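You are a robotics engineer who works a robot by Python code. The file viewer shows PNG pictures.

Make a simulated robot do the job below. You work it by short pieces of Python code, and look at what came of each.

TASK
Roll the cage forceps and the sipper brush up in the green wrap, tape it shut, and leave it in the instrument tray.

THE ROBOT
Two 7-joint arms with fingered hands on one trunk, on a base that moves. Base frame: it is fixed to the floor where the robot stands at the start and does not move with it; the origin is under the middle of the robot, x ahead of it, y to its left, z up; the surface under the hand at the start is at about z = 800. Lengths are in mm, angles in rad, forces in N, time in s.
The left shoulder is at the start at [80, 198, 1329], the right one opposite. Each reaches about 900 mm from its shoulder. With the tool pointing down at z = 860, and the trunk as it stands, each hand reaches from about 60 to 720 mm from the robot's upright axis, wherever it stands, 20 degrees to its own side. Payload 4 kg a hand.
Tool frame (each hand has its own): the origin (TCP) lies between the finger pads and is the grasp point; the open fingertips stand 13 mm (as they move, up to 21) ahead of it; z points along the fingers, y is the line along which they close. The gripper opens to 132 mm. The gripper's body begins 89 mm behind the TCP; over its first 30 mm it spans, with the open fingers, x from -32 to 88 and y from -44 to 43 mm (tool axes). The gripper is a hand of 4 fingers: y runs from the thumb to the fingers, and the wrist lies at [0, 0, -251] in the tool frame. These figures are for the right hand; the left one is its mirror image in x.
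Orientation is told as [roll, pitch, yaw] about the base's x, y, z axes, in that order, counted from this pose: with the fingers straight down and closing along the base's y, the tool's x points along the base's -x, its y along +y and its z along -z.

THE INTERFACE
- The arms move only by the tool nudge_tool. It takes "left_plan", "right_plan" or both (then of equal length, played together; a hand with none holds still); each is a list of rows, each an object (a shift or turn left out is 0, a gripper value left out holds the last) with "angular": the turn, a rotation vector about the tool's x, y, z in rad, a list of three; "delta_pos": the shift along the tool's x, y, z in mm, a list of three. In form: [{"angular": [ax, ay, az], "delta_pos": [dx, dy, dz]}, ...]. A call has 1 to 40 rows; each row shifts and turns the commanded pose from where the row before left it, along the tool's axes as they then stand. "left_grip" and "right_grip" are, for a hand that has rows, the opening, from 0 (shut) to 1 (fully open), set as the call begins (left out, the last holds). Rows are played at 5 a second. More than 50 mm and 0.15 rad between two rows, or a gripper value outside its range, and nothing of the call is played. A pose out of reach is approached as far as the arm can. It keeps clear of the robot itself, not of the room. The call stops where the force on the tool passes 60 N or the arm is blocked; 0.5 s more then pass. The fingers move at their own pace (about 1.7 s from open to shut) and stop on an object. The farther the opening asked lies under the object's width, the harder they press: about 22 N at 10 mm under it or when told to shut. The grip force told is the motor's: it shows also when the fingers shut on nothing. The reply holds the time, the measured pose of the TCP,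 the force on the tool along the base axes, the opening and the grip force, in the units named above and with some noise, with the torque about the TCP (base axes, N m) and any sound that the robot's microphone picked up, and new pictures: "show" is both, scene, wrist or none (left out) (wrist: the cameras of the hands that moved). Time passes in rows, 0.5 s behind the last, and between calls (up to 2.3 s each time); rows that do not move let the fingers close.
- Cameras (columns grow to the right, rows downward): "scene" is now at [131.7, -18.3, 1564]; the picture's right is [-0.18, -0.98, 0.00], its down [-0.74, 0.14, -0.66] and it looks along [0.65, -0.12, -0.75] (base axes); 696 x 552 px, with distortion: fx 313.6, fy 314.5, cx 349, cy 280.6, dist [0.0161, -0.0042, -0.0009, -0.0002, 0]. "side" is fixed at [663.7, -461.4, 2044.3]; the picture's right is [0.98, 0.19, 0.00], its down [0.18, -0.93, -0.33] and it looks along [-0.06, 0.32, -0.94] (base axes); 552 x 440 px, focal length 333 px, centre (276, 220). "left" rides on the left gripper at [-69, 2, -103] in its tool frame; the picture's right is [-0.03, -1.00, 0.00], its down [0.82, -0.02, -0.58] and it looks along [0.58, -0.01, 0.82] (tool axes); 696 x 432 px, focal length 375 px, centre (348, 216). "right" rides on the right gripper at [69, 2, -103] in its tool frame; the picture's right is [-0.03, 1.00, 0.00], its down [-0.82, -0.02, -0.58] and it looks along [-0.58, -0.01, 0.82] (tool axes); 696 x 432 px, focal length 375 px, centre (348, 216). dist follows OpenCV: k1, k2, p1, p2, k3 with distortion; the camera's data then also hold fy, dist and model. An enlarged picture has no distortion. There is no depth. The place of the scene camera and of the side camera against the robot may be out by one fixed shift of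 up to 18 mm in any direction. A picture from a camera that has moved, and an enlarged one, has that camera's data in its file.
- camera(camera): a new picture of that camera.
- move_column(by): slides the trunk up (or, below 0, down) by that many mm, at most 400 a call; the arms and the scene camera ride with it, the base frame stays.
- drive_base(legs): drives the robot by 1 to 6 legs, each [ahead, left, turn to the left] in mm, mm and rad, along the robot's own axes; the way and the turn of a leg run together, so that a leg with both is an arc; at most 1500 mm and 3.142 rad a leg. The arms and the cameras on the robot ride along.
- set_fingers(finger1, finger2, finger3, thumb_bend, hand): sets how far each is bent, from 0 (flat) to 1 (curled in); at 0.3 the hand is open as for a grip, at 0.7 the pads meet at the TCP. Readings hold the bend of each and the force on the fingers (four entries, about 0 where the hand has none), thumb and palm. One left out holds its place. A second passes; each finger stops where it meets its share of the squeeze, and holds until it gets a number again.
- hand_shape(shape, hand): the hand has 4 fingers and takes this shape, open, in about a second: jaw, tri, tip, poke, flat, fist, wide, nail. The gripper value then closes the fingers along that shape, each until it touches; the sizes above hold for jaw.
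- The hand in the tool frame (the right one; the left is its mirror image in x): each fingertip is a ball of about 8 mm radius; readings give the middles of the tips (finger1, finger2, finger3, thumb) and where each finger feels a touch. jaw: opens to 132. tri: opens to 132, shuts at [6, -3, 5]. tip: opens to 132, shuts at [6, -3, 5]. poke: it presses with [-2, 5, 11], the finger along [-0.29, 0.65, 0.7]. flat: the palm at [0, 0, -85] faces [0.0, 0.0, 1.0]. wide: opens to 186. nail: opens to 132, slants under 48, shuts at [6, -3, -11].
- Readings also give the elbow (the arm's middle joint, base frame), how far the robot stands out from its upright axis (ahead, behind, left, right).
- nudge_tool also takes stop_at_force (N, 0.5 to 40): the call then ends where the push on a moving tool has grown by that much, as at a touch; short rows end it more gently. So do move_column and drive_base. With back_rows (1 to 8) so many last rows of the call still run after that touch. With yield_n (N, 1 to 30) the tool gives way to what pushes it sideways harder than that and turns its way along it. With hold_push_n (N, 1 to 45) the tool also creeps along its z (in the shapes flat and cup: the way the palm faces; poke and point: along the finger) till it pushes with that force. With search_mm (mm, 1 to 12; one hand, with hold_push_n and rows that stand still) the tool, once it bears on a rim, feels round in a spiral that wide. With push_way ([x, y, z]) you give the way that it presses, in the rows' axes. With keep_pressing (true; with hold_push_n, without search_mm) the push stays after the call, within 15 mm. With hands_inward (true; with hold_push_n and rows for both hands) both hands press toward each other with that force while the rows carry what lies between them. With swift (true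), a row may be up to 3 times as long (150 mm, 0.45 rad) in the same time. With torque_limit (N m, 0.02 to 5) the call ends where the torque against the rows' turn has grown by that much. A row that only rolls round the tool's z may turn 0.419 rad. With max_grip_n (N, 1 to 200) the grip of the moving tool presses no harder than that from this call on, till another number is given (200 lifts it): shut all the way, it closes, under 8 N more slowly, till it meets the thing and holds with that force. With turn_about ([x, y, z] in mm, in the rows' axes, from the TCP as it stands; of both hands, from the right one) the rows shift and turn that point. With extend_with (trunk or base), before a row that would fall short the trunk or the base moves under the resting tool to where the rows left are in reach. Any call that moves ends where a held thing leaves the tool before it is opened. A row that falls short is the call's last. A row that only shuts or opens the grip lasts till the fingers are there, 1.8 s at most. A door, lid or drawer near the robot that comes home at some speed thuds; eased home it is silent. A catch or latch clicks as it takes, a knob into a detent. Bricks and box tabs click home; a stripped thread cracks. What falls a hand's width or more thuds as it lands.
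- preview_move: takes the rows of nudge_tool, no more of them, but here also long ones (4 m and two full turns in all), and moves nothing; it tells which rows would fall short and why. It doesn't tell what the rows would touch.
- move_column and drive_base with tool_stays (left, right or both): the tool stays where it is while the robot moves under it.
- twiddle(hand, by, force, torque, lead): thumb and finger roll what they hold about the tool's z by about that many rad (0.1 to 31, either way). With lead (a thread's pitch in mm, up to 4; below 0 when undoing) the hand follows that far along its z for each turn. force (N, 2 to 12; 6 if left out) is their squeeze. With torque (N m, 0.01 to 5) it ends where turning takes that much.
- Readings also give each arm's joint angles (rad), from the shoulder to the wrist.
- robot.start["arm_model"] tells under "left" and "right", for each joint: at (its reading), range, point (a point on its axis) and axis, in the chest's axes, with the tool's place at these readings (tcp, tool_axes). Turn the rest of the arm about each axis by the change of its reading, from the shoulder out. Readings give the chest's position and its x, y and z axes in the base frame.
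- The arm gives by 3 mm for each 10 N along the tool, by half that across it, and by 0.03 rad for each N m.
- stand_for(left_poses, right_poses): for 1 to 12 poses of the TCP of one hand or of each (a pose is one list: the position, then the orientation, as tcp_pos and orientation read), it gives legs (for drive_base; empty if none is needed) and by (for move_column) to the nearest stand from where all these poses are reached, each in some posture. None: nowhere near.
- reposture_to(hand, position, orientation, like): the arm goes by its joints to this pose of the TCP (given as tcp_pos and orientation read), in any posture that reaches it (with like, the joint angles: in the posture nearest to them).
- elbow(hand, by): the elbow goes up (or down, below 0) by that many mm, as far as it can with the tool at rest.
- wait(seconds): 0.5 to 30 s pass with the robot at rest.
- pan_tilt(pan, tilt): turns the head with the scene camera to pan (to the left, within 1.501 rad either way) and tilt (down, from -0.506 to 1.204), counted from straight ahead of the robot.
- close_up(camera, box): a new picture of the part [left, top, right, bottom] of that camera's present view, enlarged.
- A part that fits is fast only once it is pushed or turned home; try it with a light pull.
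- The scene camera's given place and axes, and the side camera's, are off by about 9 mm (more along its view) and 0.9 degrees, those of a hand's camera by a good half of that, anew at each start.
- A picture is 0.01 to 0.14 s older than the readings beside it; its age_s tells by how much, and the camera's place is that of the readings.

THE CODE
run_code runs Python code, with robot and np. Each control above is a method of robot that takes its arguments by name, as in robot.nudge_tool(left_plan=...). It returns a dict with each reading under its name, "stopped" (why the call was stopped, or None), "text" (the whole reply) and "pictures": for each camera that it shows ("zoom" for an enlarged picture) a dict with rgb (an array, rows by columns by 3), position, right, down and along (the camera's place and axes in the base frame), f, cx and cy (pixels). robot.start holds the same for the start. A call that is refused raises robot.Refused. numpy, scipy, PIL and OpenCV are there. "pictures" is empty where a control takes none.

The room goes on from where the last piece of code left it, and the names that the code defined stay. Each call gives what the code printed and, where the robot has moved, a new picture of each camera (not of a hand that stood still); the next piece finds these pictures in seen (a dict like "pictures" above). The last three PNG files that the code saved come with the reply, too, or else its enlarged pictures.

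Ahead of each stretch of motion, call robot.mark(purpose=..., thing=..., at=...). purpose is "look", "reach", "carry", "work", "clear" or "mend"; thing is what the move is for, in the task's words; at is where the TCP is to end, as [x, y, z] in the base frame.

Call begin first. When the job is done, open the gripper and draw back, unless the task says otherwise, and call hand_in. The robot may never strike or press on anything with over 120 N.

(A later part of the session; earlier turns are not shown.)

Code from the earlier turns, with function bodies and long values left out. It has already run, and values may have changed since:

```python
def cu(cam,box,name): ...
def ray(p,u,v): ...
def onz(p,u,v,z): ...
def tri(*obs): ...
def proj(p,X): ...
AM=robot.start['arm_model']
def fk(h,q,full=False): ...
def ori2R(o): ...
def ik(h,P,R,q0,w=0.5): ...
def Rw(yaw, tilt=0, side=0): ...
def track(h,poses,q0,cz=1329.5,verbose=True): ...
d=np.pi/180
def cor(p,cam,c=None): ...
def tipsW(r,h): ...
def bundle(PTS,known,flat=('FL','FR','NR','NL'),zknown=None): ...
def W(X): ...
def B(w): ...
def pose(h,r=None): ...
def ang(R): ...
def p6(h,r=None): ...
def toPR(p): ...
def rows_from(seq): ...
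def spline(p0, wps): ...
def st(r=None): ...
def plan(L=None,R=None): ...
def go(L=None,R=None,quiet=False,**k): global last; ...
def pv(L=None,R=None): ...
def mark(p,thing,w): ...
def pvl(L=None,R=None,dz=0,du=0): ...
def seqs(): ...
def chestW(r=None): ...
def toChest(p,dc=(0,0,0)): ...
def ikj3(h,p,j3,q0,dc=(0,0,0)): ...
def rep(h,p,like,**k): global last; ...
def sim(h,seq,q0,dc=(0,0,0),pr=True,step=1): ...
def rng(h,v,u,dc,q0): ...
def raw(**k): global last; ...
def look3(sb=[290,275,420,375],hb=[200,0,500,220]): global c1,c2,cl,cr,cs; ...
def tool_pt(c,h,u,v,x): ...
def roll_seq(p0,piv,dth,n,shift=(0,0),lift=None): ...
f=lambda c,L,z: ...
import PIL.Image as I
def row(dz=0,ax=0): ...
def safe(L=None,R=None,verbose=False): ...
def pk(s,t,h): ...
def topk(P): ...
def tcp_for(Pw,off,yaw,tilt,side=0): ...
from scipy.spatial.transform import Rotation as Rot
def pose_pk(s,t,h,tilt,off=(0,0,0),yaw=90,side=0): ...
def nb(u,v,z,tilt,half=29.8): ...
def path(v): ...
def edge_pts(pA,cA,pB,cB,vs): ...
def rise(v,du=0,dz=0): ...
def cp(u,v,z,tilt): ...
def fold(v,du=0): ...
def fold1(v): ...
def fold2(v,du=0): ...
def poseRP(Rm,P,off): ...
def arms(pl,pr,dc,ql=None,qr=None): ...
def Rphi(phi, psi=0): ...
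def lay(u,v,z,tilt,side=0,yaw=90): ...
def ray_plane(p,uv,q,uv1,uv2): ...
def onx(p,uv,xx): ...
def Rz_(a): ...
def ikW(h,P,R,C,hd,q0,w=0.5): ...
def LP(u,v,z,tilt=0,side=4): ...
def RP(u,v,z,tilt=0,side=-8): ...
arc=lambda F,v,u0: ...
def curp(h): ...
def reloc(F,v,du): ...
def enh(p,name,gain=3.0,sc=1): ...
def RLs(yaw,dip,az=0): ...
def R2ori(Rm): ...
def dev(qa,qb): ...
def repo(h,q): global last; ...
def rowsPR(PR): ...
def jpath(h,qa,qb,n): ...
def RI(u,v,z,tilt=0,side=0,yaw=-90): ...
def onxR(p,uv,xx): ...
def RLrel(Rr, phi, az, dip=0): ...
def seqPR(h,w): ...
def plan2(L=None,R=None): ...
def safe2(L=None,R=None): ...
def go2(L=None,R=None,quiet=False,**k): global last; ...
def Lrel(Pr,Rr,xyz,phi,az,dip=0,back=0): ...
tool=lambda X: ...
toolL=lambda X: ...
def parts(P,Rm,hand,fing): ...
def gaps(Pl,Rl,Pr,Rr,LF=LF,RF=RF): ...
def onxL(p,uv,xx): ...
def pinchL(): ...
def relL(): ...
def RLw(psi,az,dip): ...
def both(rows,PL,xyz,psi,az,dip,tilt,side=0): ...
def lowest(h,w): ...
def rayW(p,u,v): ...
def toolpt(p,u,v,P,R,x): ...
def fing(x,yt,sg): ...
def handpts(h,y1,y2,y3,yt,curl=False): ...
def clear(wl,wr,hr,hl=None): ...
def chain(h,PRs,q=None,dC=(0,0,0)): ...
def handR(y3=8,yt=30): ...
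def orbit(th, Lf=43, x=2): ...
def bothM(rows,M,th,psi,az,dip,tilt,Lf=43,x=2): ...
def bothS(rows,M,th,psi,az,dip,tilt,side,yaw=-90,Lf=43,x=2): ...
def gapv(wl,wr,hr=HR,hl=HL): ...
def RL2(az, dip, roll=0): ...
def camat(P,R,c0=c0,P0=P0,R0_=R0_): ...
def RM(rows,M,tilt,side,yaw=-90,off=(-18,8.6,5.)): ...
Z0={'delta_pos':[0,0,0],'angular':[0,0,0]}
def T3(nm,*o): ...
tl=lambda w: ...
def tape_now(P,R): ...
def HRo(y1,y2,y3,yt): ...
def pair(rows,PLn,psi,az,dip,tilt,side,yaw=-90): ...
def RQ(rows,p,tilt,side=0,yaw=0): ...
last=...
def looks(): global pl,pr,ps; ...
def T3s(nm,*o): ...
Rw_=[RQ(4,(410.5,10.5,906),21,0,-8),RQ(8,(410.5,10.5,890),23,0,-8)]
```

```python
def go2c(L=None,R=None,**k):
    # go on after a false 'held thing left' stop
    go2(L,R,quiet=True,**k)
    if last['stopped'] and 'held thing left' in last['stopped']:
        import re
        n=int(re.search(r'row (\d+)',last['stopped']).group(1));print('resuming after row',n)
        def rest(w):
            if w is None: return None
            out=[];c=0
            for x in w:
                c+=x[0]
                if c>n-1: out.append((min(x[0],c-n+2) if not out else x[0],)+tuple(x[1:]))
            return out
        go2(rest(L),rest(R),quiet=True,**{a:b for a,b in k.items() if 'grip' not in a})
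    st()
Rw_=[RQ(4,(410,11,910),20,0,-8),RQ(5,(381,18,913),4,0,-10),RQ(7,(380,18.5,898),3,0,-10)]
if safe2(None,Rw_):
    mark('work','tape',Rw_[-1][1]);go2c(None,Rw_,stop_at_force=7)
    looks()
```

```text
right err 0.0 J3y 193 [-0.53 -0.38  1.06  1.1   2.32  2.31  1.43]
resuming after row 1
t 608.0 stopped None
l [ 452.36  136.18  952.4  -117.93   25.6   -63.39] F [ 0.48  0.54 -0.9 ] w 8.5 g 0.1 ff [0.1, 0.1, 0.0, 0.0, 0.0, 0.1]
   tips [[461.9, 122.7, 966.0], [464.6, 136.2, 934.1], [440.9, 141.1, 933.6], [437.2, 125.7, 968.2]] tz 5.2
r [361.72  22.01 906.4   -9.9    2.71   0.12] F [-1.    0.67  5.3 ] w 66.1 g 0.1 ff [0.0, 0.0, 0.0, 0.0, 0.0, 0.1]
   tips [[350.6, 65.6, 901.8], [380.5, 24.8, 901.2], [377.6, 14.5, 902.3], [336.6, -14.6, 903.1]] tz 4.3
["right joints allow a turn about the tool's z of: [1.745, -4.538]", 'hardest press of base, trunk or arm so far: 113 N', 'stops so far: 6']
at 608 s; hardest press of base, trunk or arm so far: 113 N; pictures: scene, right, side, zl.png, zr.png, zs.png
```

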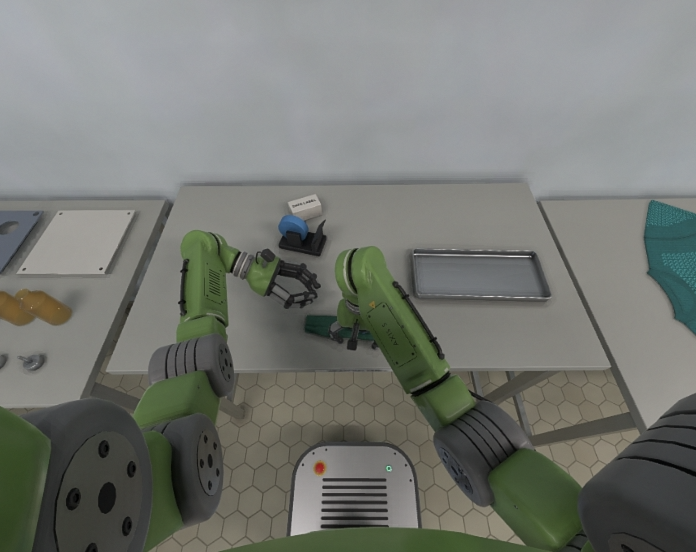

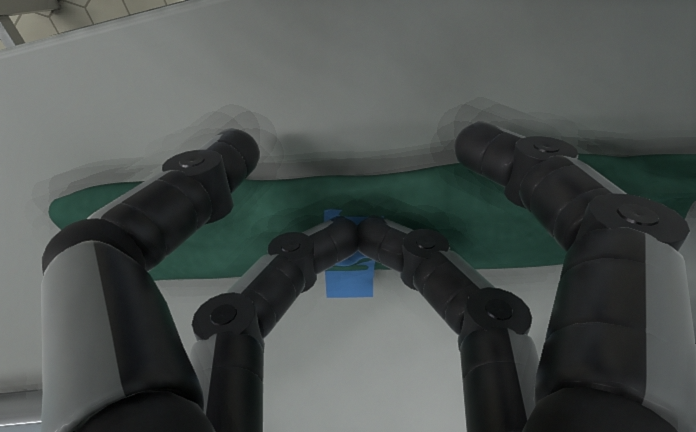

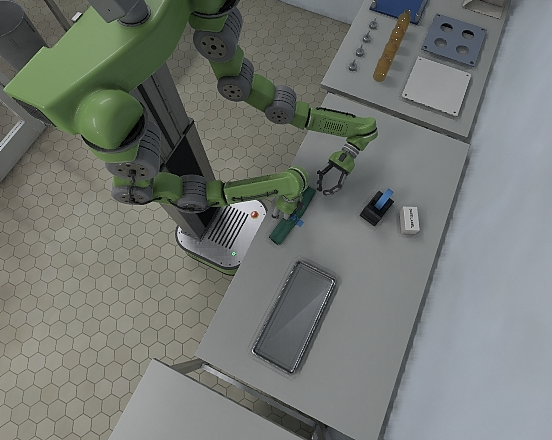

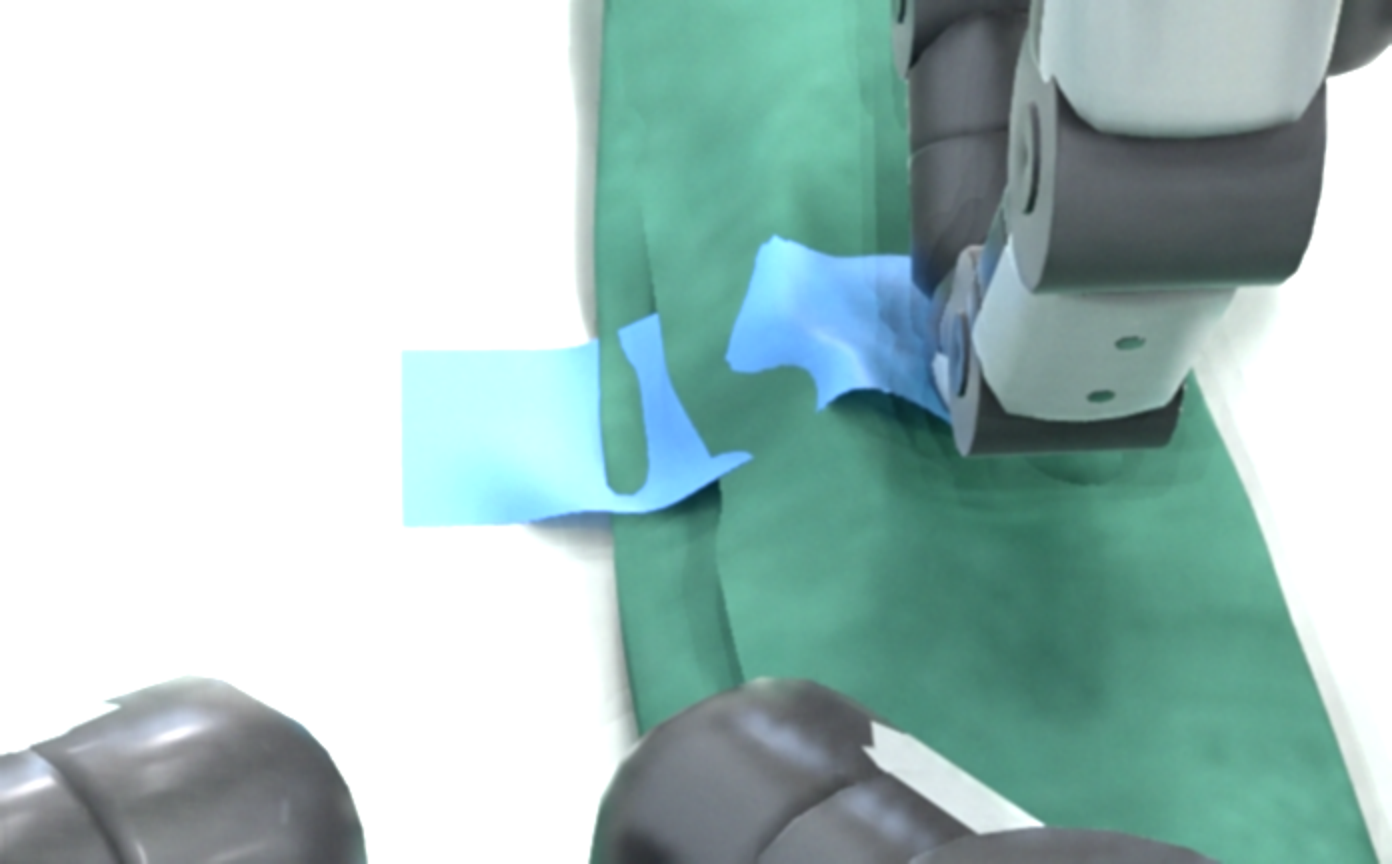

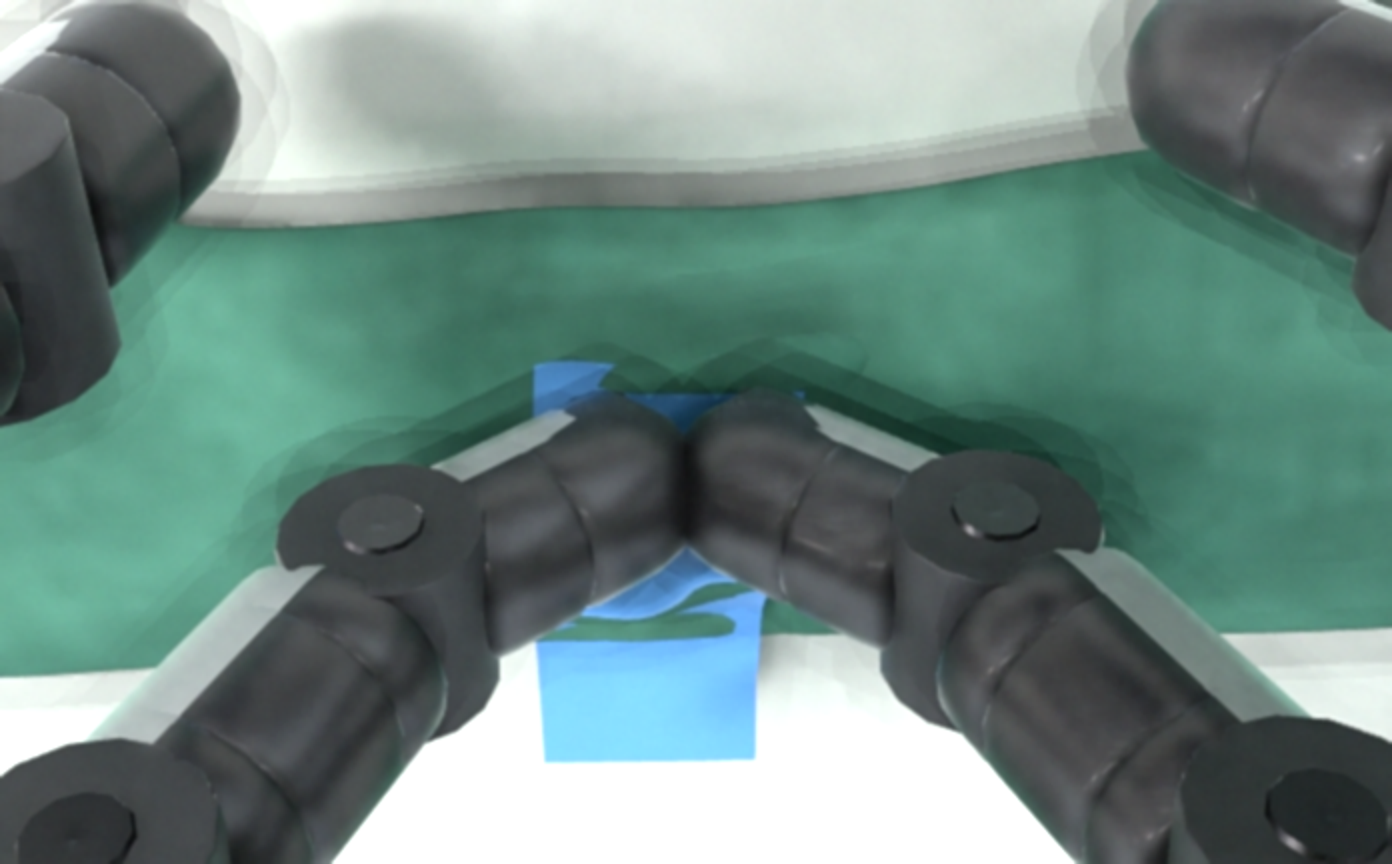

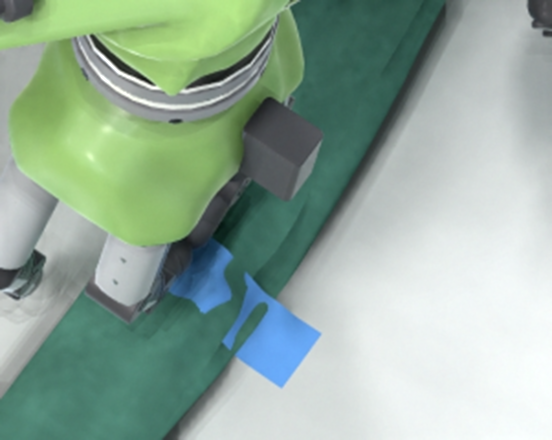

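```python
p1=cu('side',[262,222,302,254],'z1');enh(p1,'z1',1.8,2)
p2=cu('scene',[295,305,345,345],'z2');enh(p2,'z2',1.8,2)
p3=robot.camera(camera='left')['pictures']['left'];enh(p3,'z3',2.0,2)
print(last['robot x, y, heading'],last['stands out'],chestW()[0])
```

```text
[228.5, 90.1, -0.253] [594.0, 275.0, 392.0, 308.0] [ -27.79   29.94 1389.9 ]
at 608 s; hardest press of base, trunk or arm so far: 113 N; pictures: z1.png, z2.png, z3.png
```

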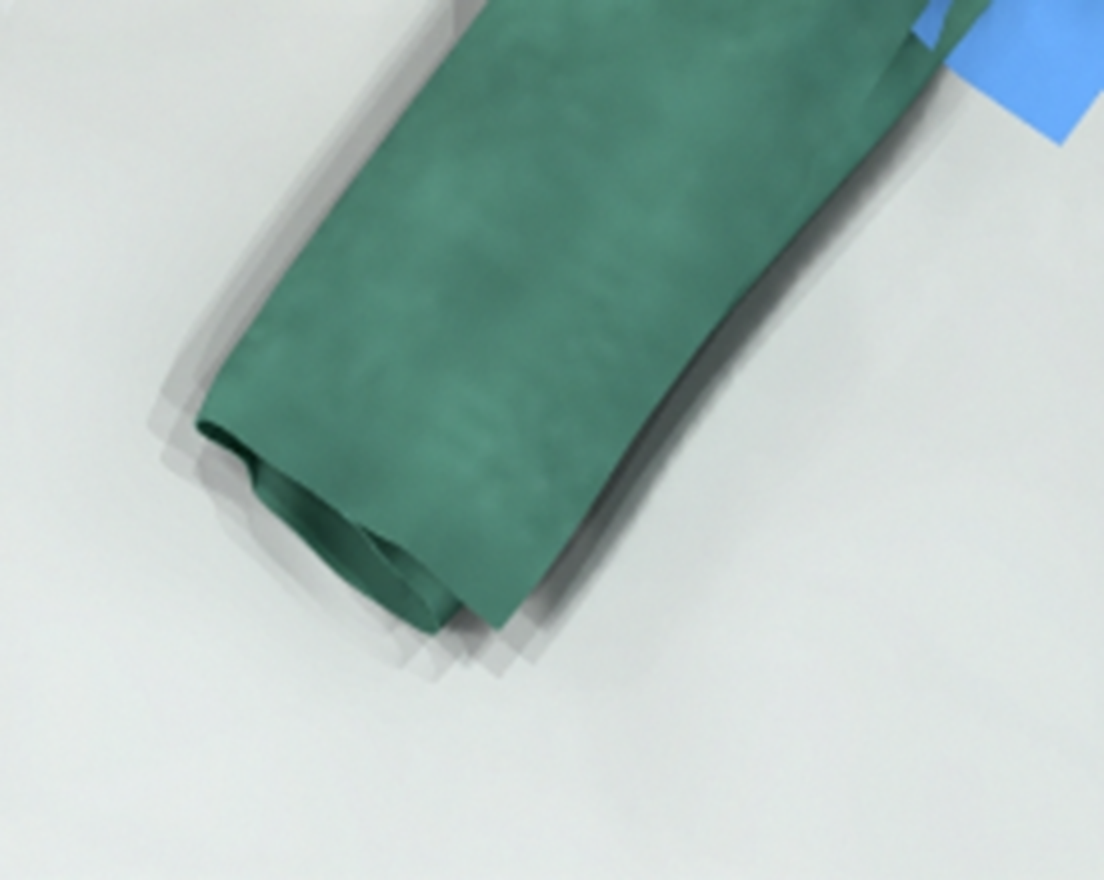

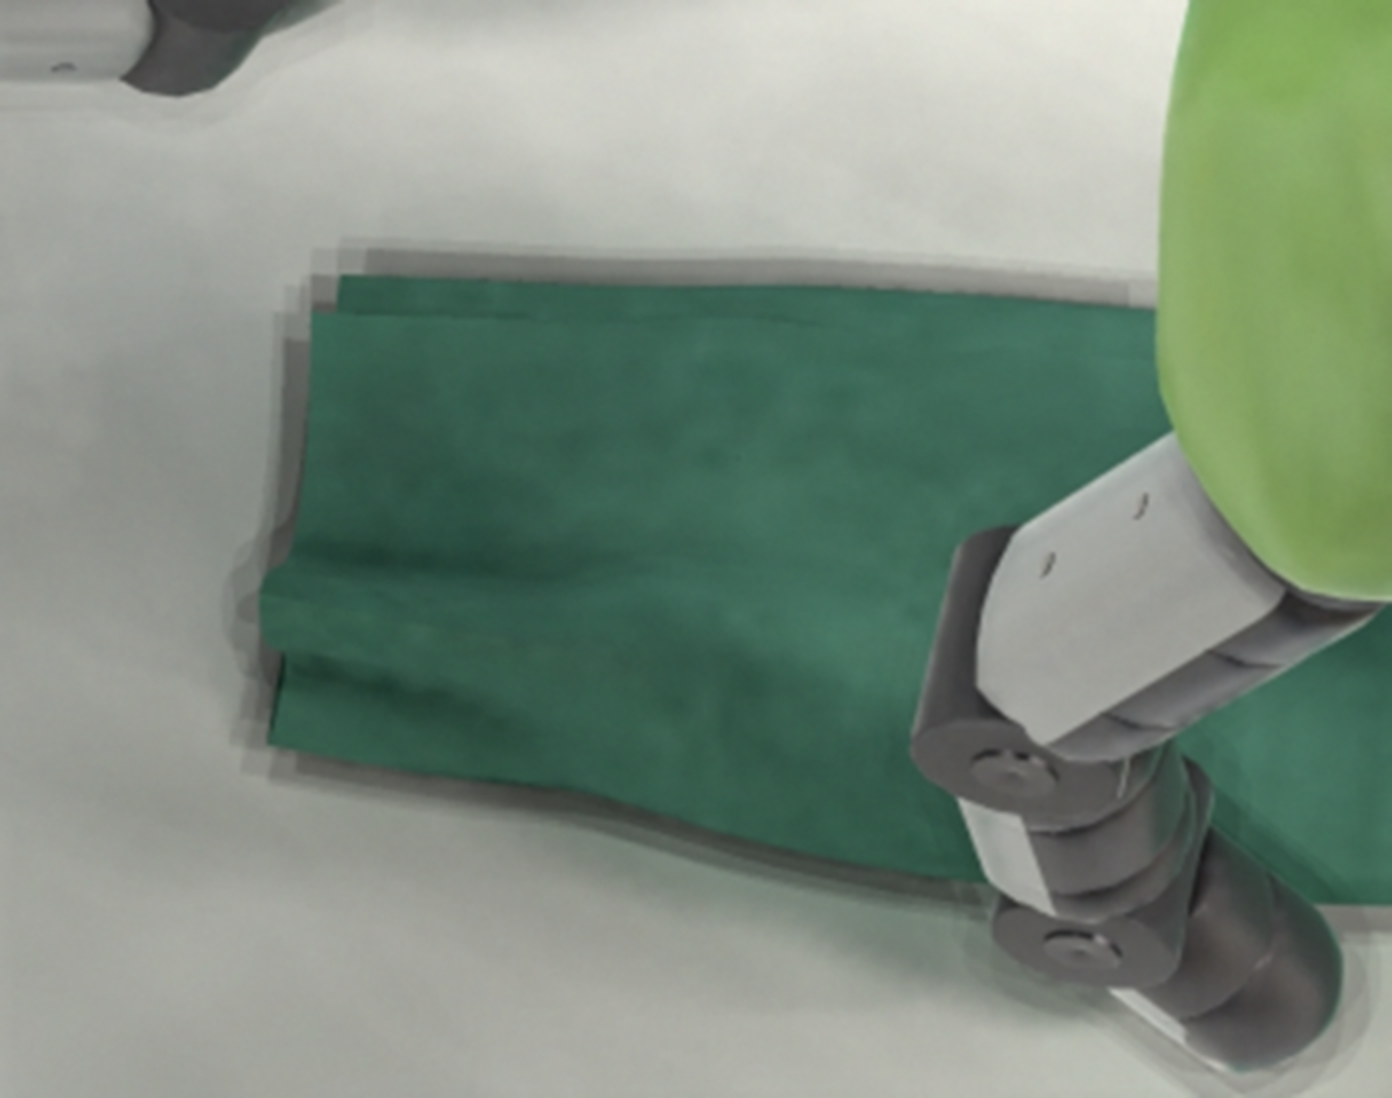

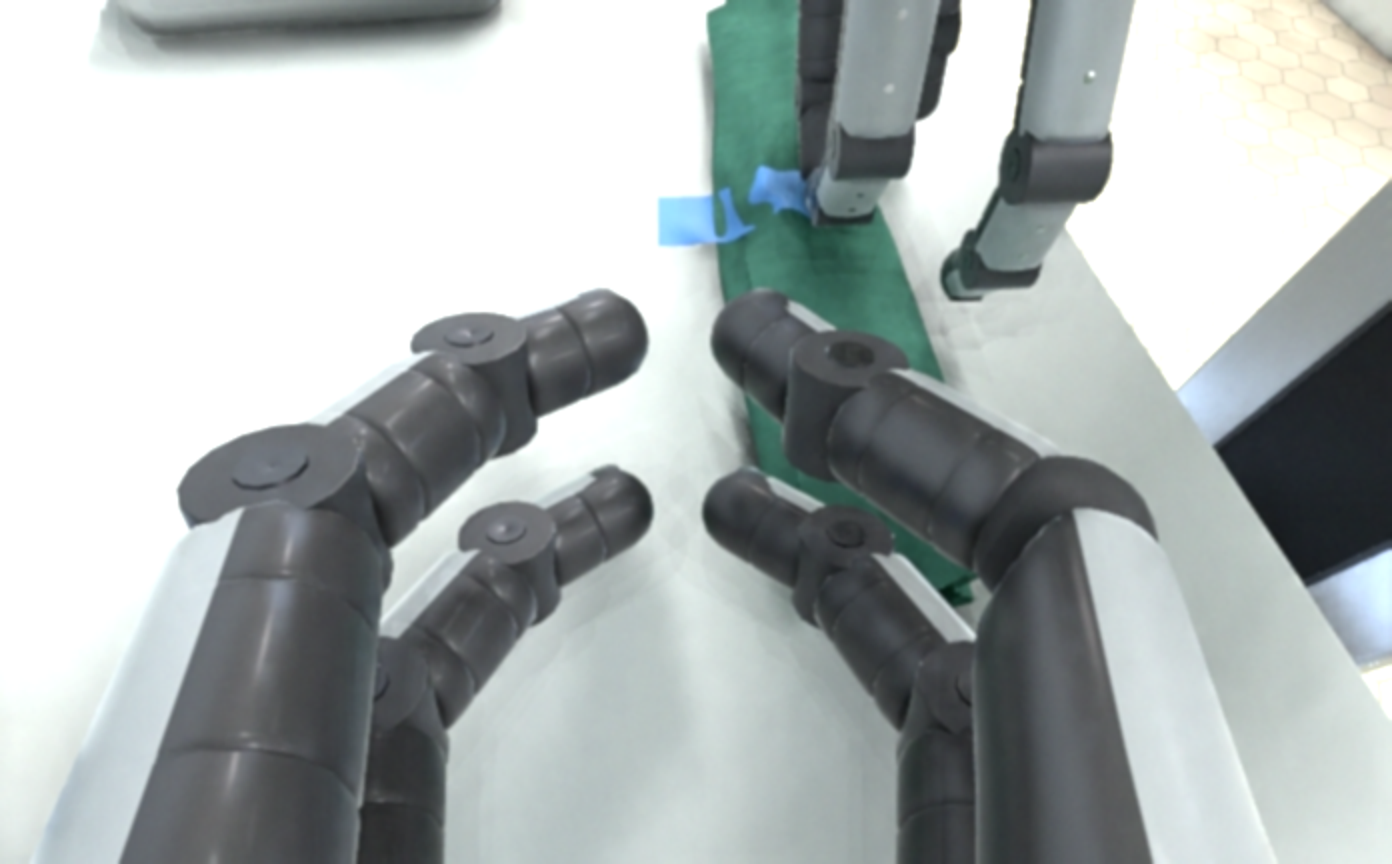

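```python
c1=cor(p1,'side');c2=cor(p2,'scene')
for z in (885,895): print(z,'right end',f(c1,[(198/2,425/2),(497/2,628/2),(436/2,634/2),(257/2,490/2)],z),'far',f(c1,[(600/2,490/2),(740/2,295/2)],z),'near',f(c1,[(260/2,320/2),(400/2,120/2)],z))
print('tape corner',f(c1,[(1060/2,146/2)],881))
for z in (885,895): print(z,'left end',f(c2,[(340/2,276/2),(312/2,313/2),(262/2,600/2),(270/2,745/2)],z),'far',f(c2,[(800/2,287/2)],z),'near',f(c2,[(560/2,790/2),(900/2,875/2)],z))
sd=cor(robot.camera(camera='side')['pictures']['side'],'side')
print('tables',f(sd,[(198,357),(155,360),(110,440),(300,437),(320,93)],880))
p4=cu('side',[235,250,355,385],'z1');enh(p4,'z1',1.5,2)
p5=cu('scene',[400,235,560,315],'z2');enh(p5,'z2',1.5,2)
p6_=cu('side',[90,150,300,440],'z3');enh(p6_,'z3',1.4,2)
```

```text
885 right end [[343.0, -92.0], [391.0, -100.0], [384.0, -104.0], [354.0, -97.0]] far [[395.0, -77.0], [400.0, -44.0]] near [[344.0, -75.0], [349.0, -42.0]]
895 right end [[345.0, -94.0], [392.0, -102.0], [385.0, -107.0], [356.0, -99.0]] far [[396.0, -80.0], [402.0, -47.0]] near [[346.0, -78.0], [350.0, -45.0]]
tape corner [[430.0, -6.0]]
885 left end [[427.0, 152.0], [424.0, 154.0], [395.0, 157.0], [381.0, 155.0]] far [[426.0, 110.0]] near [[376.0, 129.0], [368.0, 98.0]]
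895 left end [[422.0, 151.0], [419.0, 153.0], [390.0, 155.0], [376.0, 153.0]] far [[421.0, 109.0]] near [[372.0, 127.0], [364.0, 97.0]]
tables [[312.0, -557.0], [190.0, -626.0], [189.0, -876.0], [705.0, -617.0], [254.0, 587.0]]
at 608 s; hardest press of base, trunk or arm so far: 113 N; pictures: z1.png, z2.png, z3.png
```

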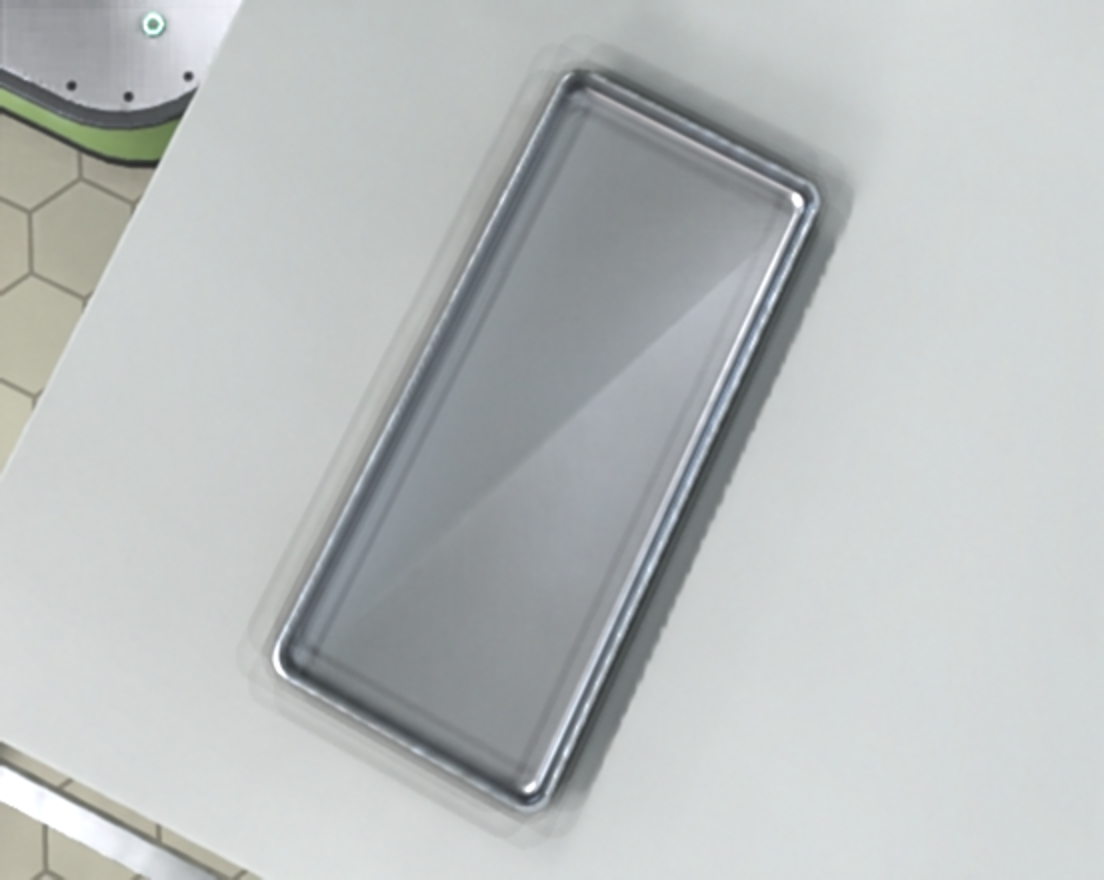

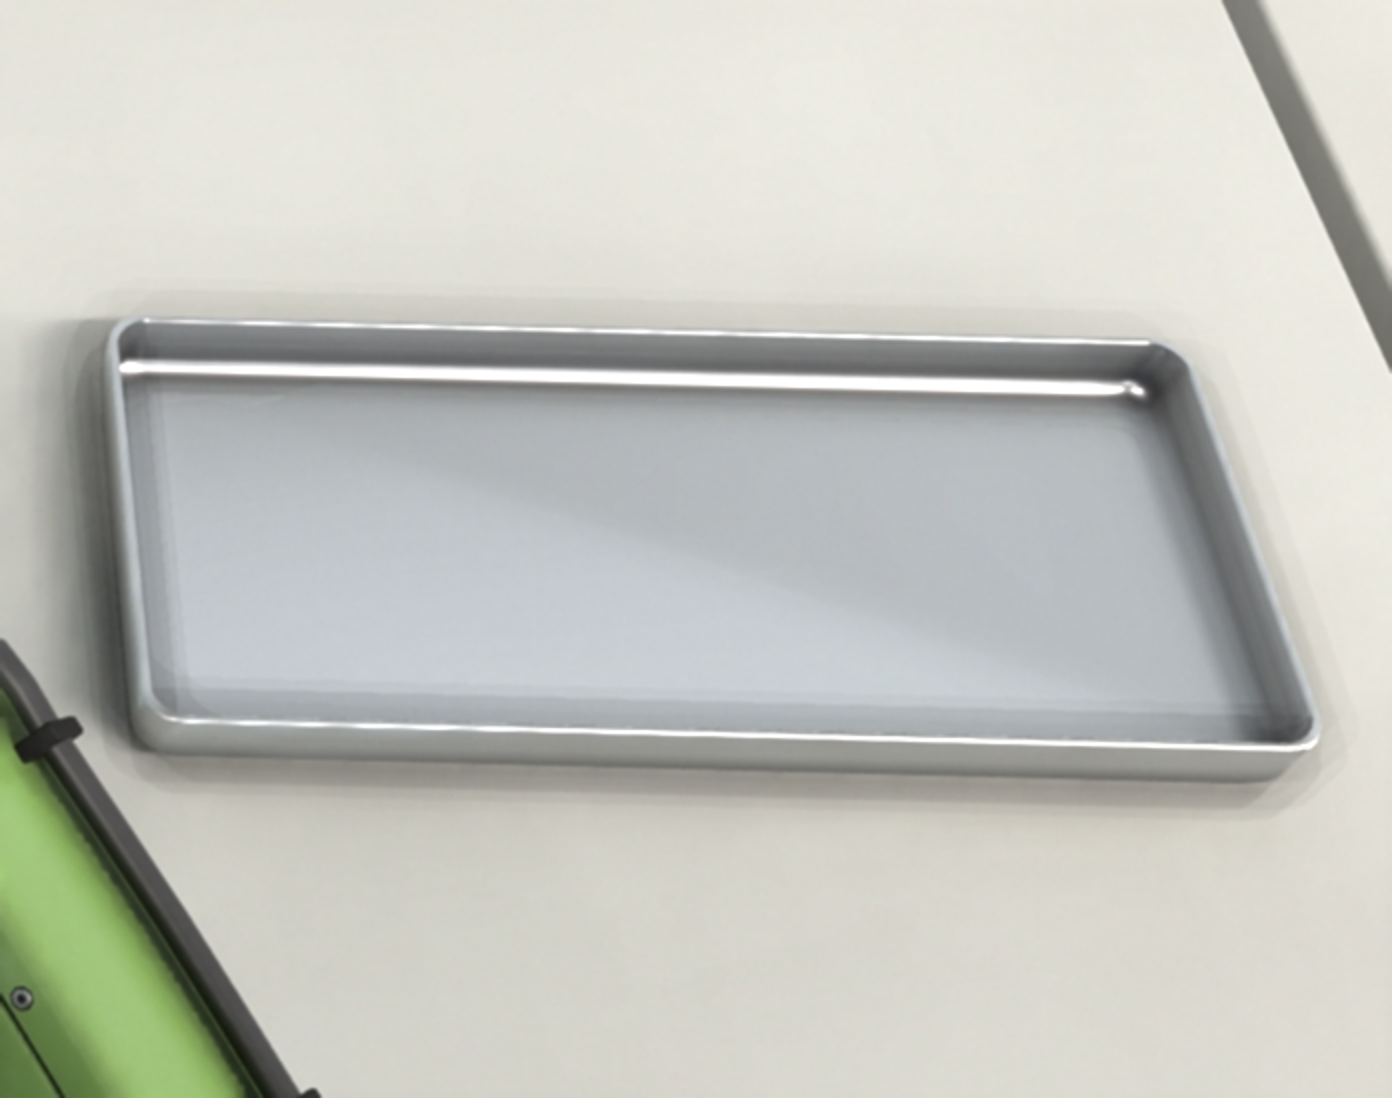

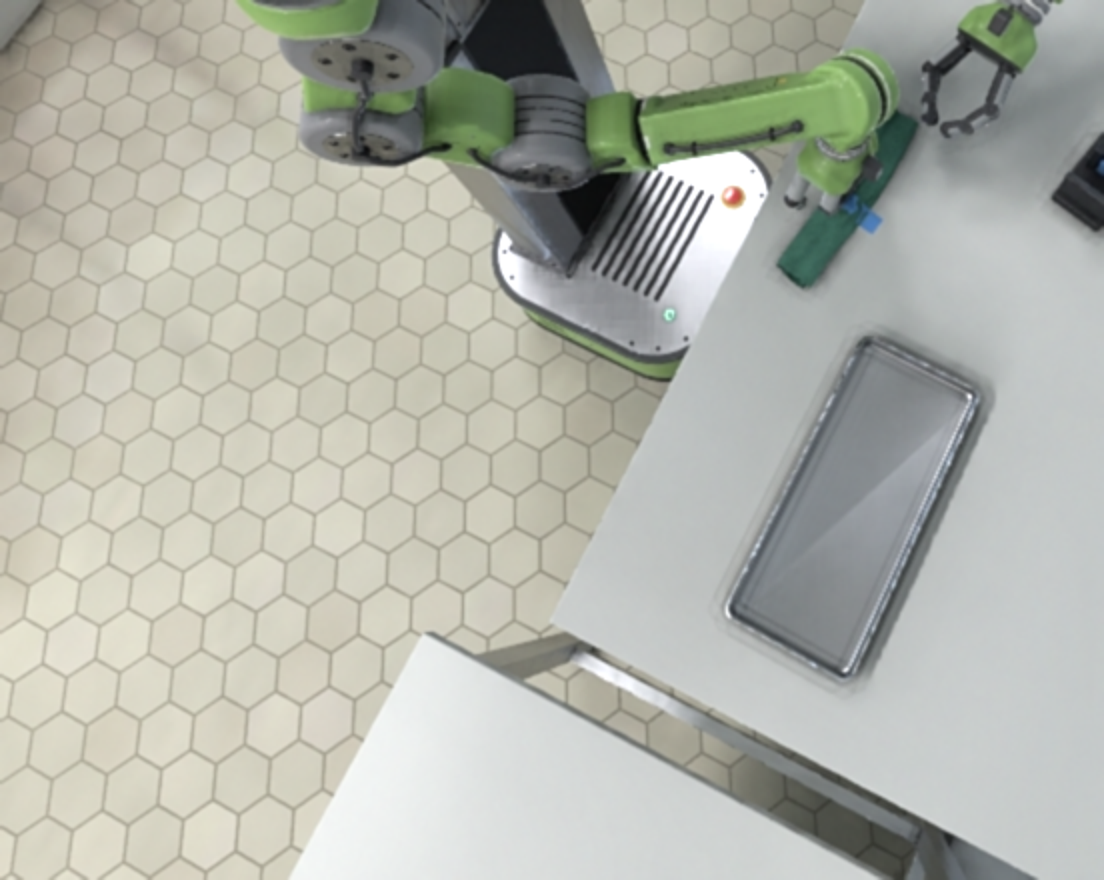

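```python
OE=np.array([18,0,5.5])
def EL(rows,p,az=-6,dip=55):
    R=RL2(az,dip);return (rows,np.array(p,float)-R@OE,R)
def ER(rows,p,az=-8,lean=35):
    R=Rot.from_euler('z',az*d).as_matrix()@Rw(90*d,0,lean*d);return (rows,np.array(p,float)-R@OE,R)
a=EL(1,(402,141,890.5));b=ER(1,(369,-89,890.5))
for w in (a,b): print(w[1].round(1),(w[1]+w[2]@np.array([-18,0,5.5])).round(1),w[2][:,2].round(2),(w[1]+w[2]@np.array([0,0,-251.])).round())
Lw=[EL(16,(402,141,925))];Rw_=[RQ(4,(379,10,935),3,0,5),ER(12,(369,-89,928))]
print(safe2(Lw,Rw_),lowest('left',Lw))
for dv in (-250,-280):
  for uu in (525,540):
    sh=np.array([0,-dv,0.])
    pa=EL(1,np.array([uu+4,-184,893])+sh,-2);pb=ER(1,np.array([uu-4,-416,893])+sh,-2)
    ql,el=chain('left',[(a[1],a[2]),(pa[1],pa[2])]);qr,er=chain('right',[(Rw_[0][1],Rw_[0][2]),(b[1],b[2]),(pb[1],pb[2])])
    print(dv,uu,ql,round(el,1),fk('left',ql,True)[2][2].round(),qr,round(er,1),fk('right',qr,True)[2][2].round())
print(robot.start['stands out'])
```

```text
[400.8 129.5 905.3] [398.9 111.7 911.1] [-0.06 -0.57 -0.82] [ 416.  273. 1111.]
[370.6 -77.5 905.3] [373.1 -59.8 911.1] [ 0.08  0.57 -0.82] [ 351. -220. 1111.]
left err 0.0 J3y 191 [ 0.12 -0.3   0.82  1.3   1.59 -2.47  0.93]
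right err 0.1 J3y 193 [ 0.18 -0.14  0.15  1.98  2.81  2.51 -0.76]
True [1026. 1028. 1032. 1036. 1041. 1046. 1051. 1056. 1061. 1066. 1071. 1075. 1079. 1082. 1085. 1087. 1088.]
-250 525 [-0.06  0.25  0.46  0.94  1.27 -1.99  0.72] 0.0 [ 118.  195. -162.] [ 0.27  0.56 -0.21  1.42  2.81  2.41 -1.01] 15.4 [ 162. -221. -142.]
-250 540 [-0.06  0.33  0.41  0.88  1.25 -1.96  0.69] 0.0 [ 131.  195. -158.] [ 0.26  0.6  -0.21  1.36  2.81  2.39 -0.99] 21.1 [ 168. -221. -138.]
-280 525 [ 0.    0.25  0.46  0.94  1.3  -2.04  0.7 ] 0.0 [ 118.  198. -162.] [ 0.2   0.54 -0.21  1.47  2.81  2.4  -0.93] 21.2 [ 160. -214. -144.]
-280 540 [ 0.    0.32  0.42  0.88  1.28 -2.01  0.67] 0.0 [ 130.  198. -159.] [ 0.19  0.58 -0.21  1.41  2.81  2.38 -0.92] 26.5 [ 167. -215. -140.]
[678.0, 275.0, 642.0, 755.0]
at 608 s; hardest press of base, trunk or arm so far: 113 N; pictures: scene, side
```

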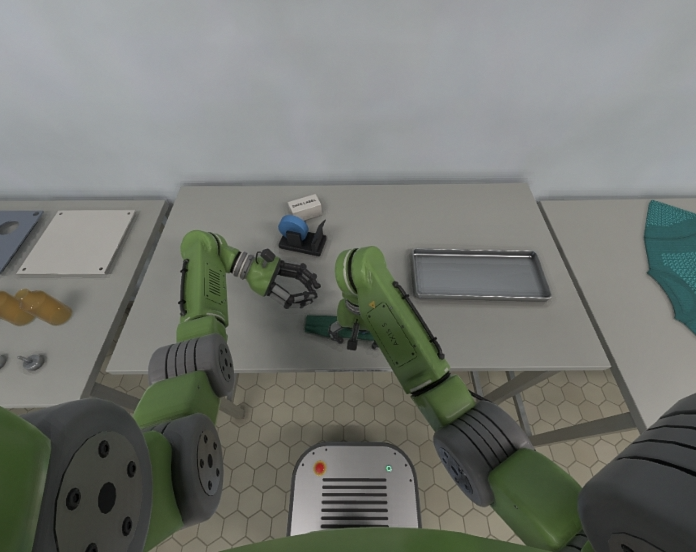

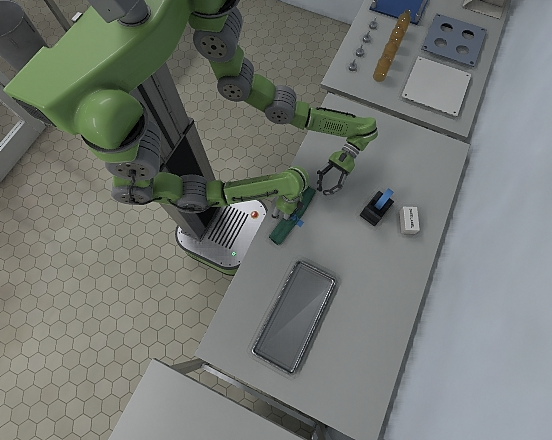

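```python
st()
for h in ('left','right'):
    print(h,np.round(last[h+'_joint angles'],2),np.array(AM[h]['range']).round(2).tolist())
print(chestW())
ps=cu('side',[230,160,430,320],'zs')
pc=robot.camera(camera='scene')['pictures']['scene'];I.fromarray(pc['rgb']).resize((1392,1104),I.BICUBIC).save('sc.png')
pr=robot.camera(camera='right')['pictures']['right'];enh(pr,'r',1.5,2)
```

```text
t 608.0 stopped None
l [ 452.36  136.18  952.4  -117.93   25.6   -63.39] F [ 0.48  0.54 -0.9 ] w 8.5 g 0.1 ff [0.1, 0.1, 0.0, 0.0, 0.0, 0.1]
   tips [[461.9, 122.7, 966.0], [464.6, 136.2, 934.1], [440.9, 141.1, 933.6], [437.2, 125.7, 968.2]] tz 5.2
r [361.72  22.01 906.4   -9.9    2.71   0.12] F [-1.    0.67  5.3 ] w 66.1 g 0.1 ff [0.0, 0.0, 0.0, 0.0, 0.0, 0.1]
   tips [[350.6, 65.6, 901.8], [380.5, 24.8, 901.2], [377.6, 14.5, 902.3], [336.6, -14.6, 903.1]] tz 4.3
["right joints allow a turn about the tool's z of: [1.745, -4.538]", 'hardest press of base, trunk or arm so far: 113 N', 'stops so far: 6']
left [ 0.29  0.17  0.6   0.69  2.11 -2.59  0.72] [[-1.87, 1.87], [-1.15, 2.16], [-0.45, 1.66], [0.03, 2.57], [-2.86, 2.86], [-2.86, 2.86], [-3.0, 3.0]]
right [-0.53 -0.39  1.06  1.13  2.31  2.32  1.43] [[-1.87, 1.87], [-1.15, 2.16], [-0.45, 1.66], [0.03, 2.57], [-2.86, 2.86], [-2.86, 2.86], [-3.0, 3.0]]
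(array([ -27.79,   29.94, 1389.9 ]), array([[ 1., -0.,  0.],
       [ 0.,  1.,  0.],
       [-0., -0.,  1.]]))
at 608 s; hardest press of base, trunk or arm so far: 113 N; pictures: zs.png, sc.png, r.png
```

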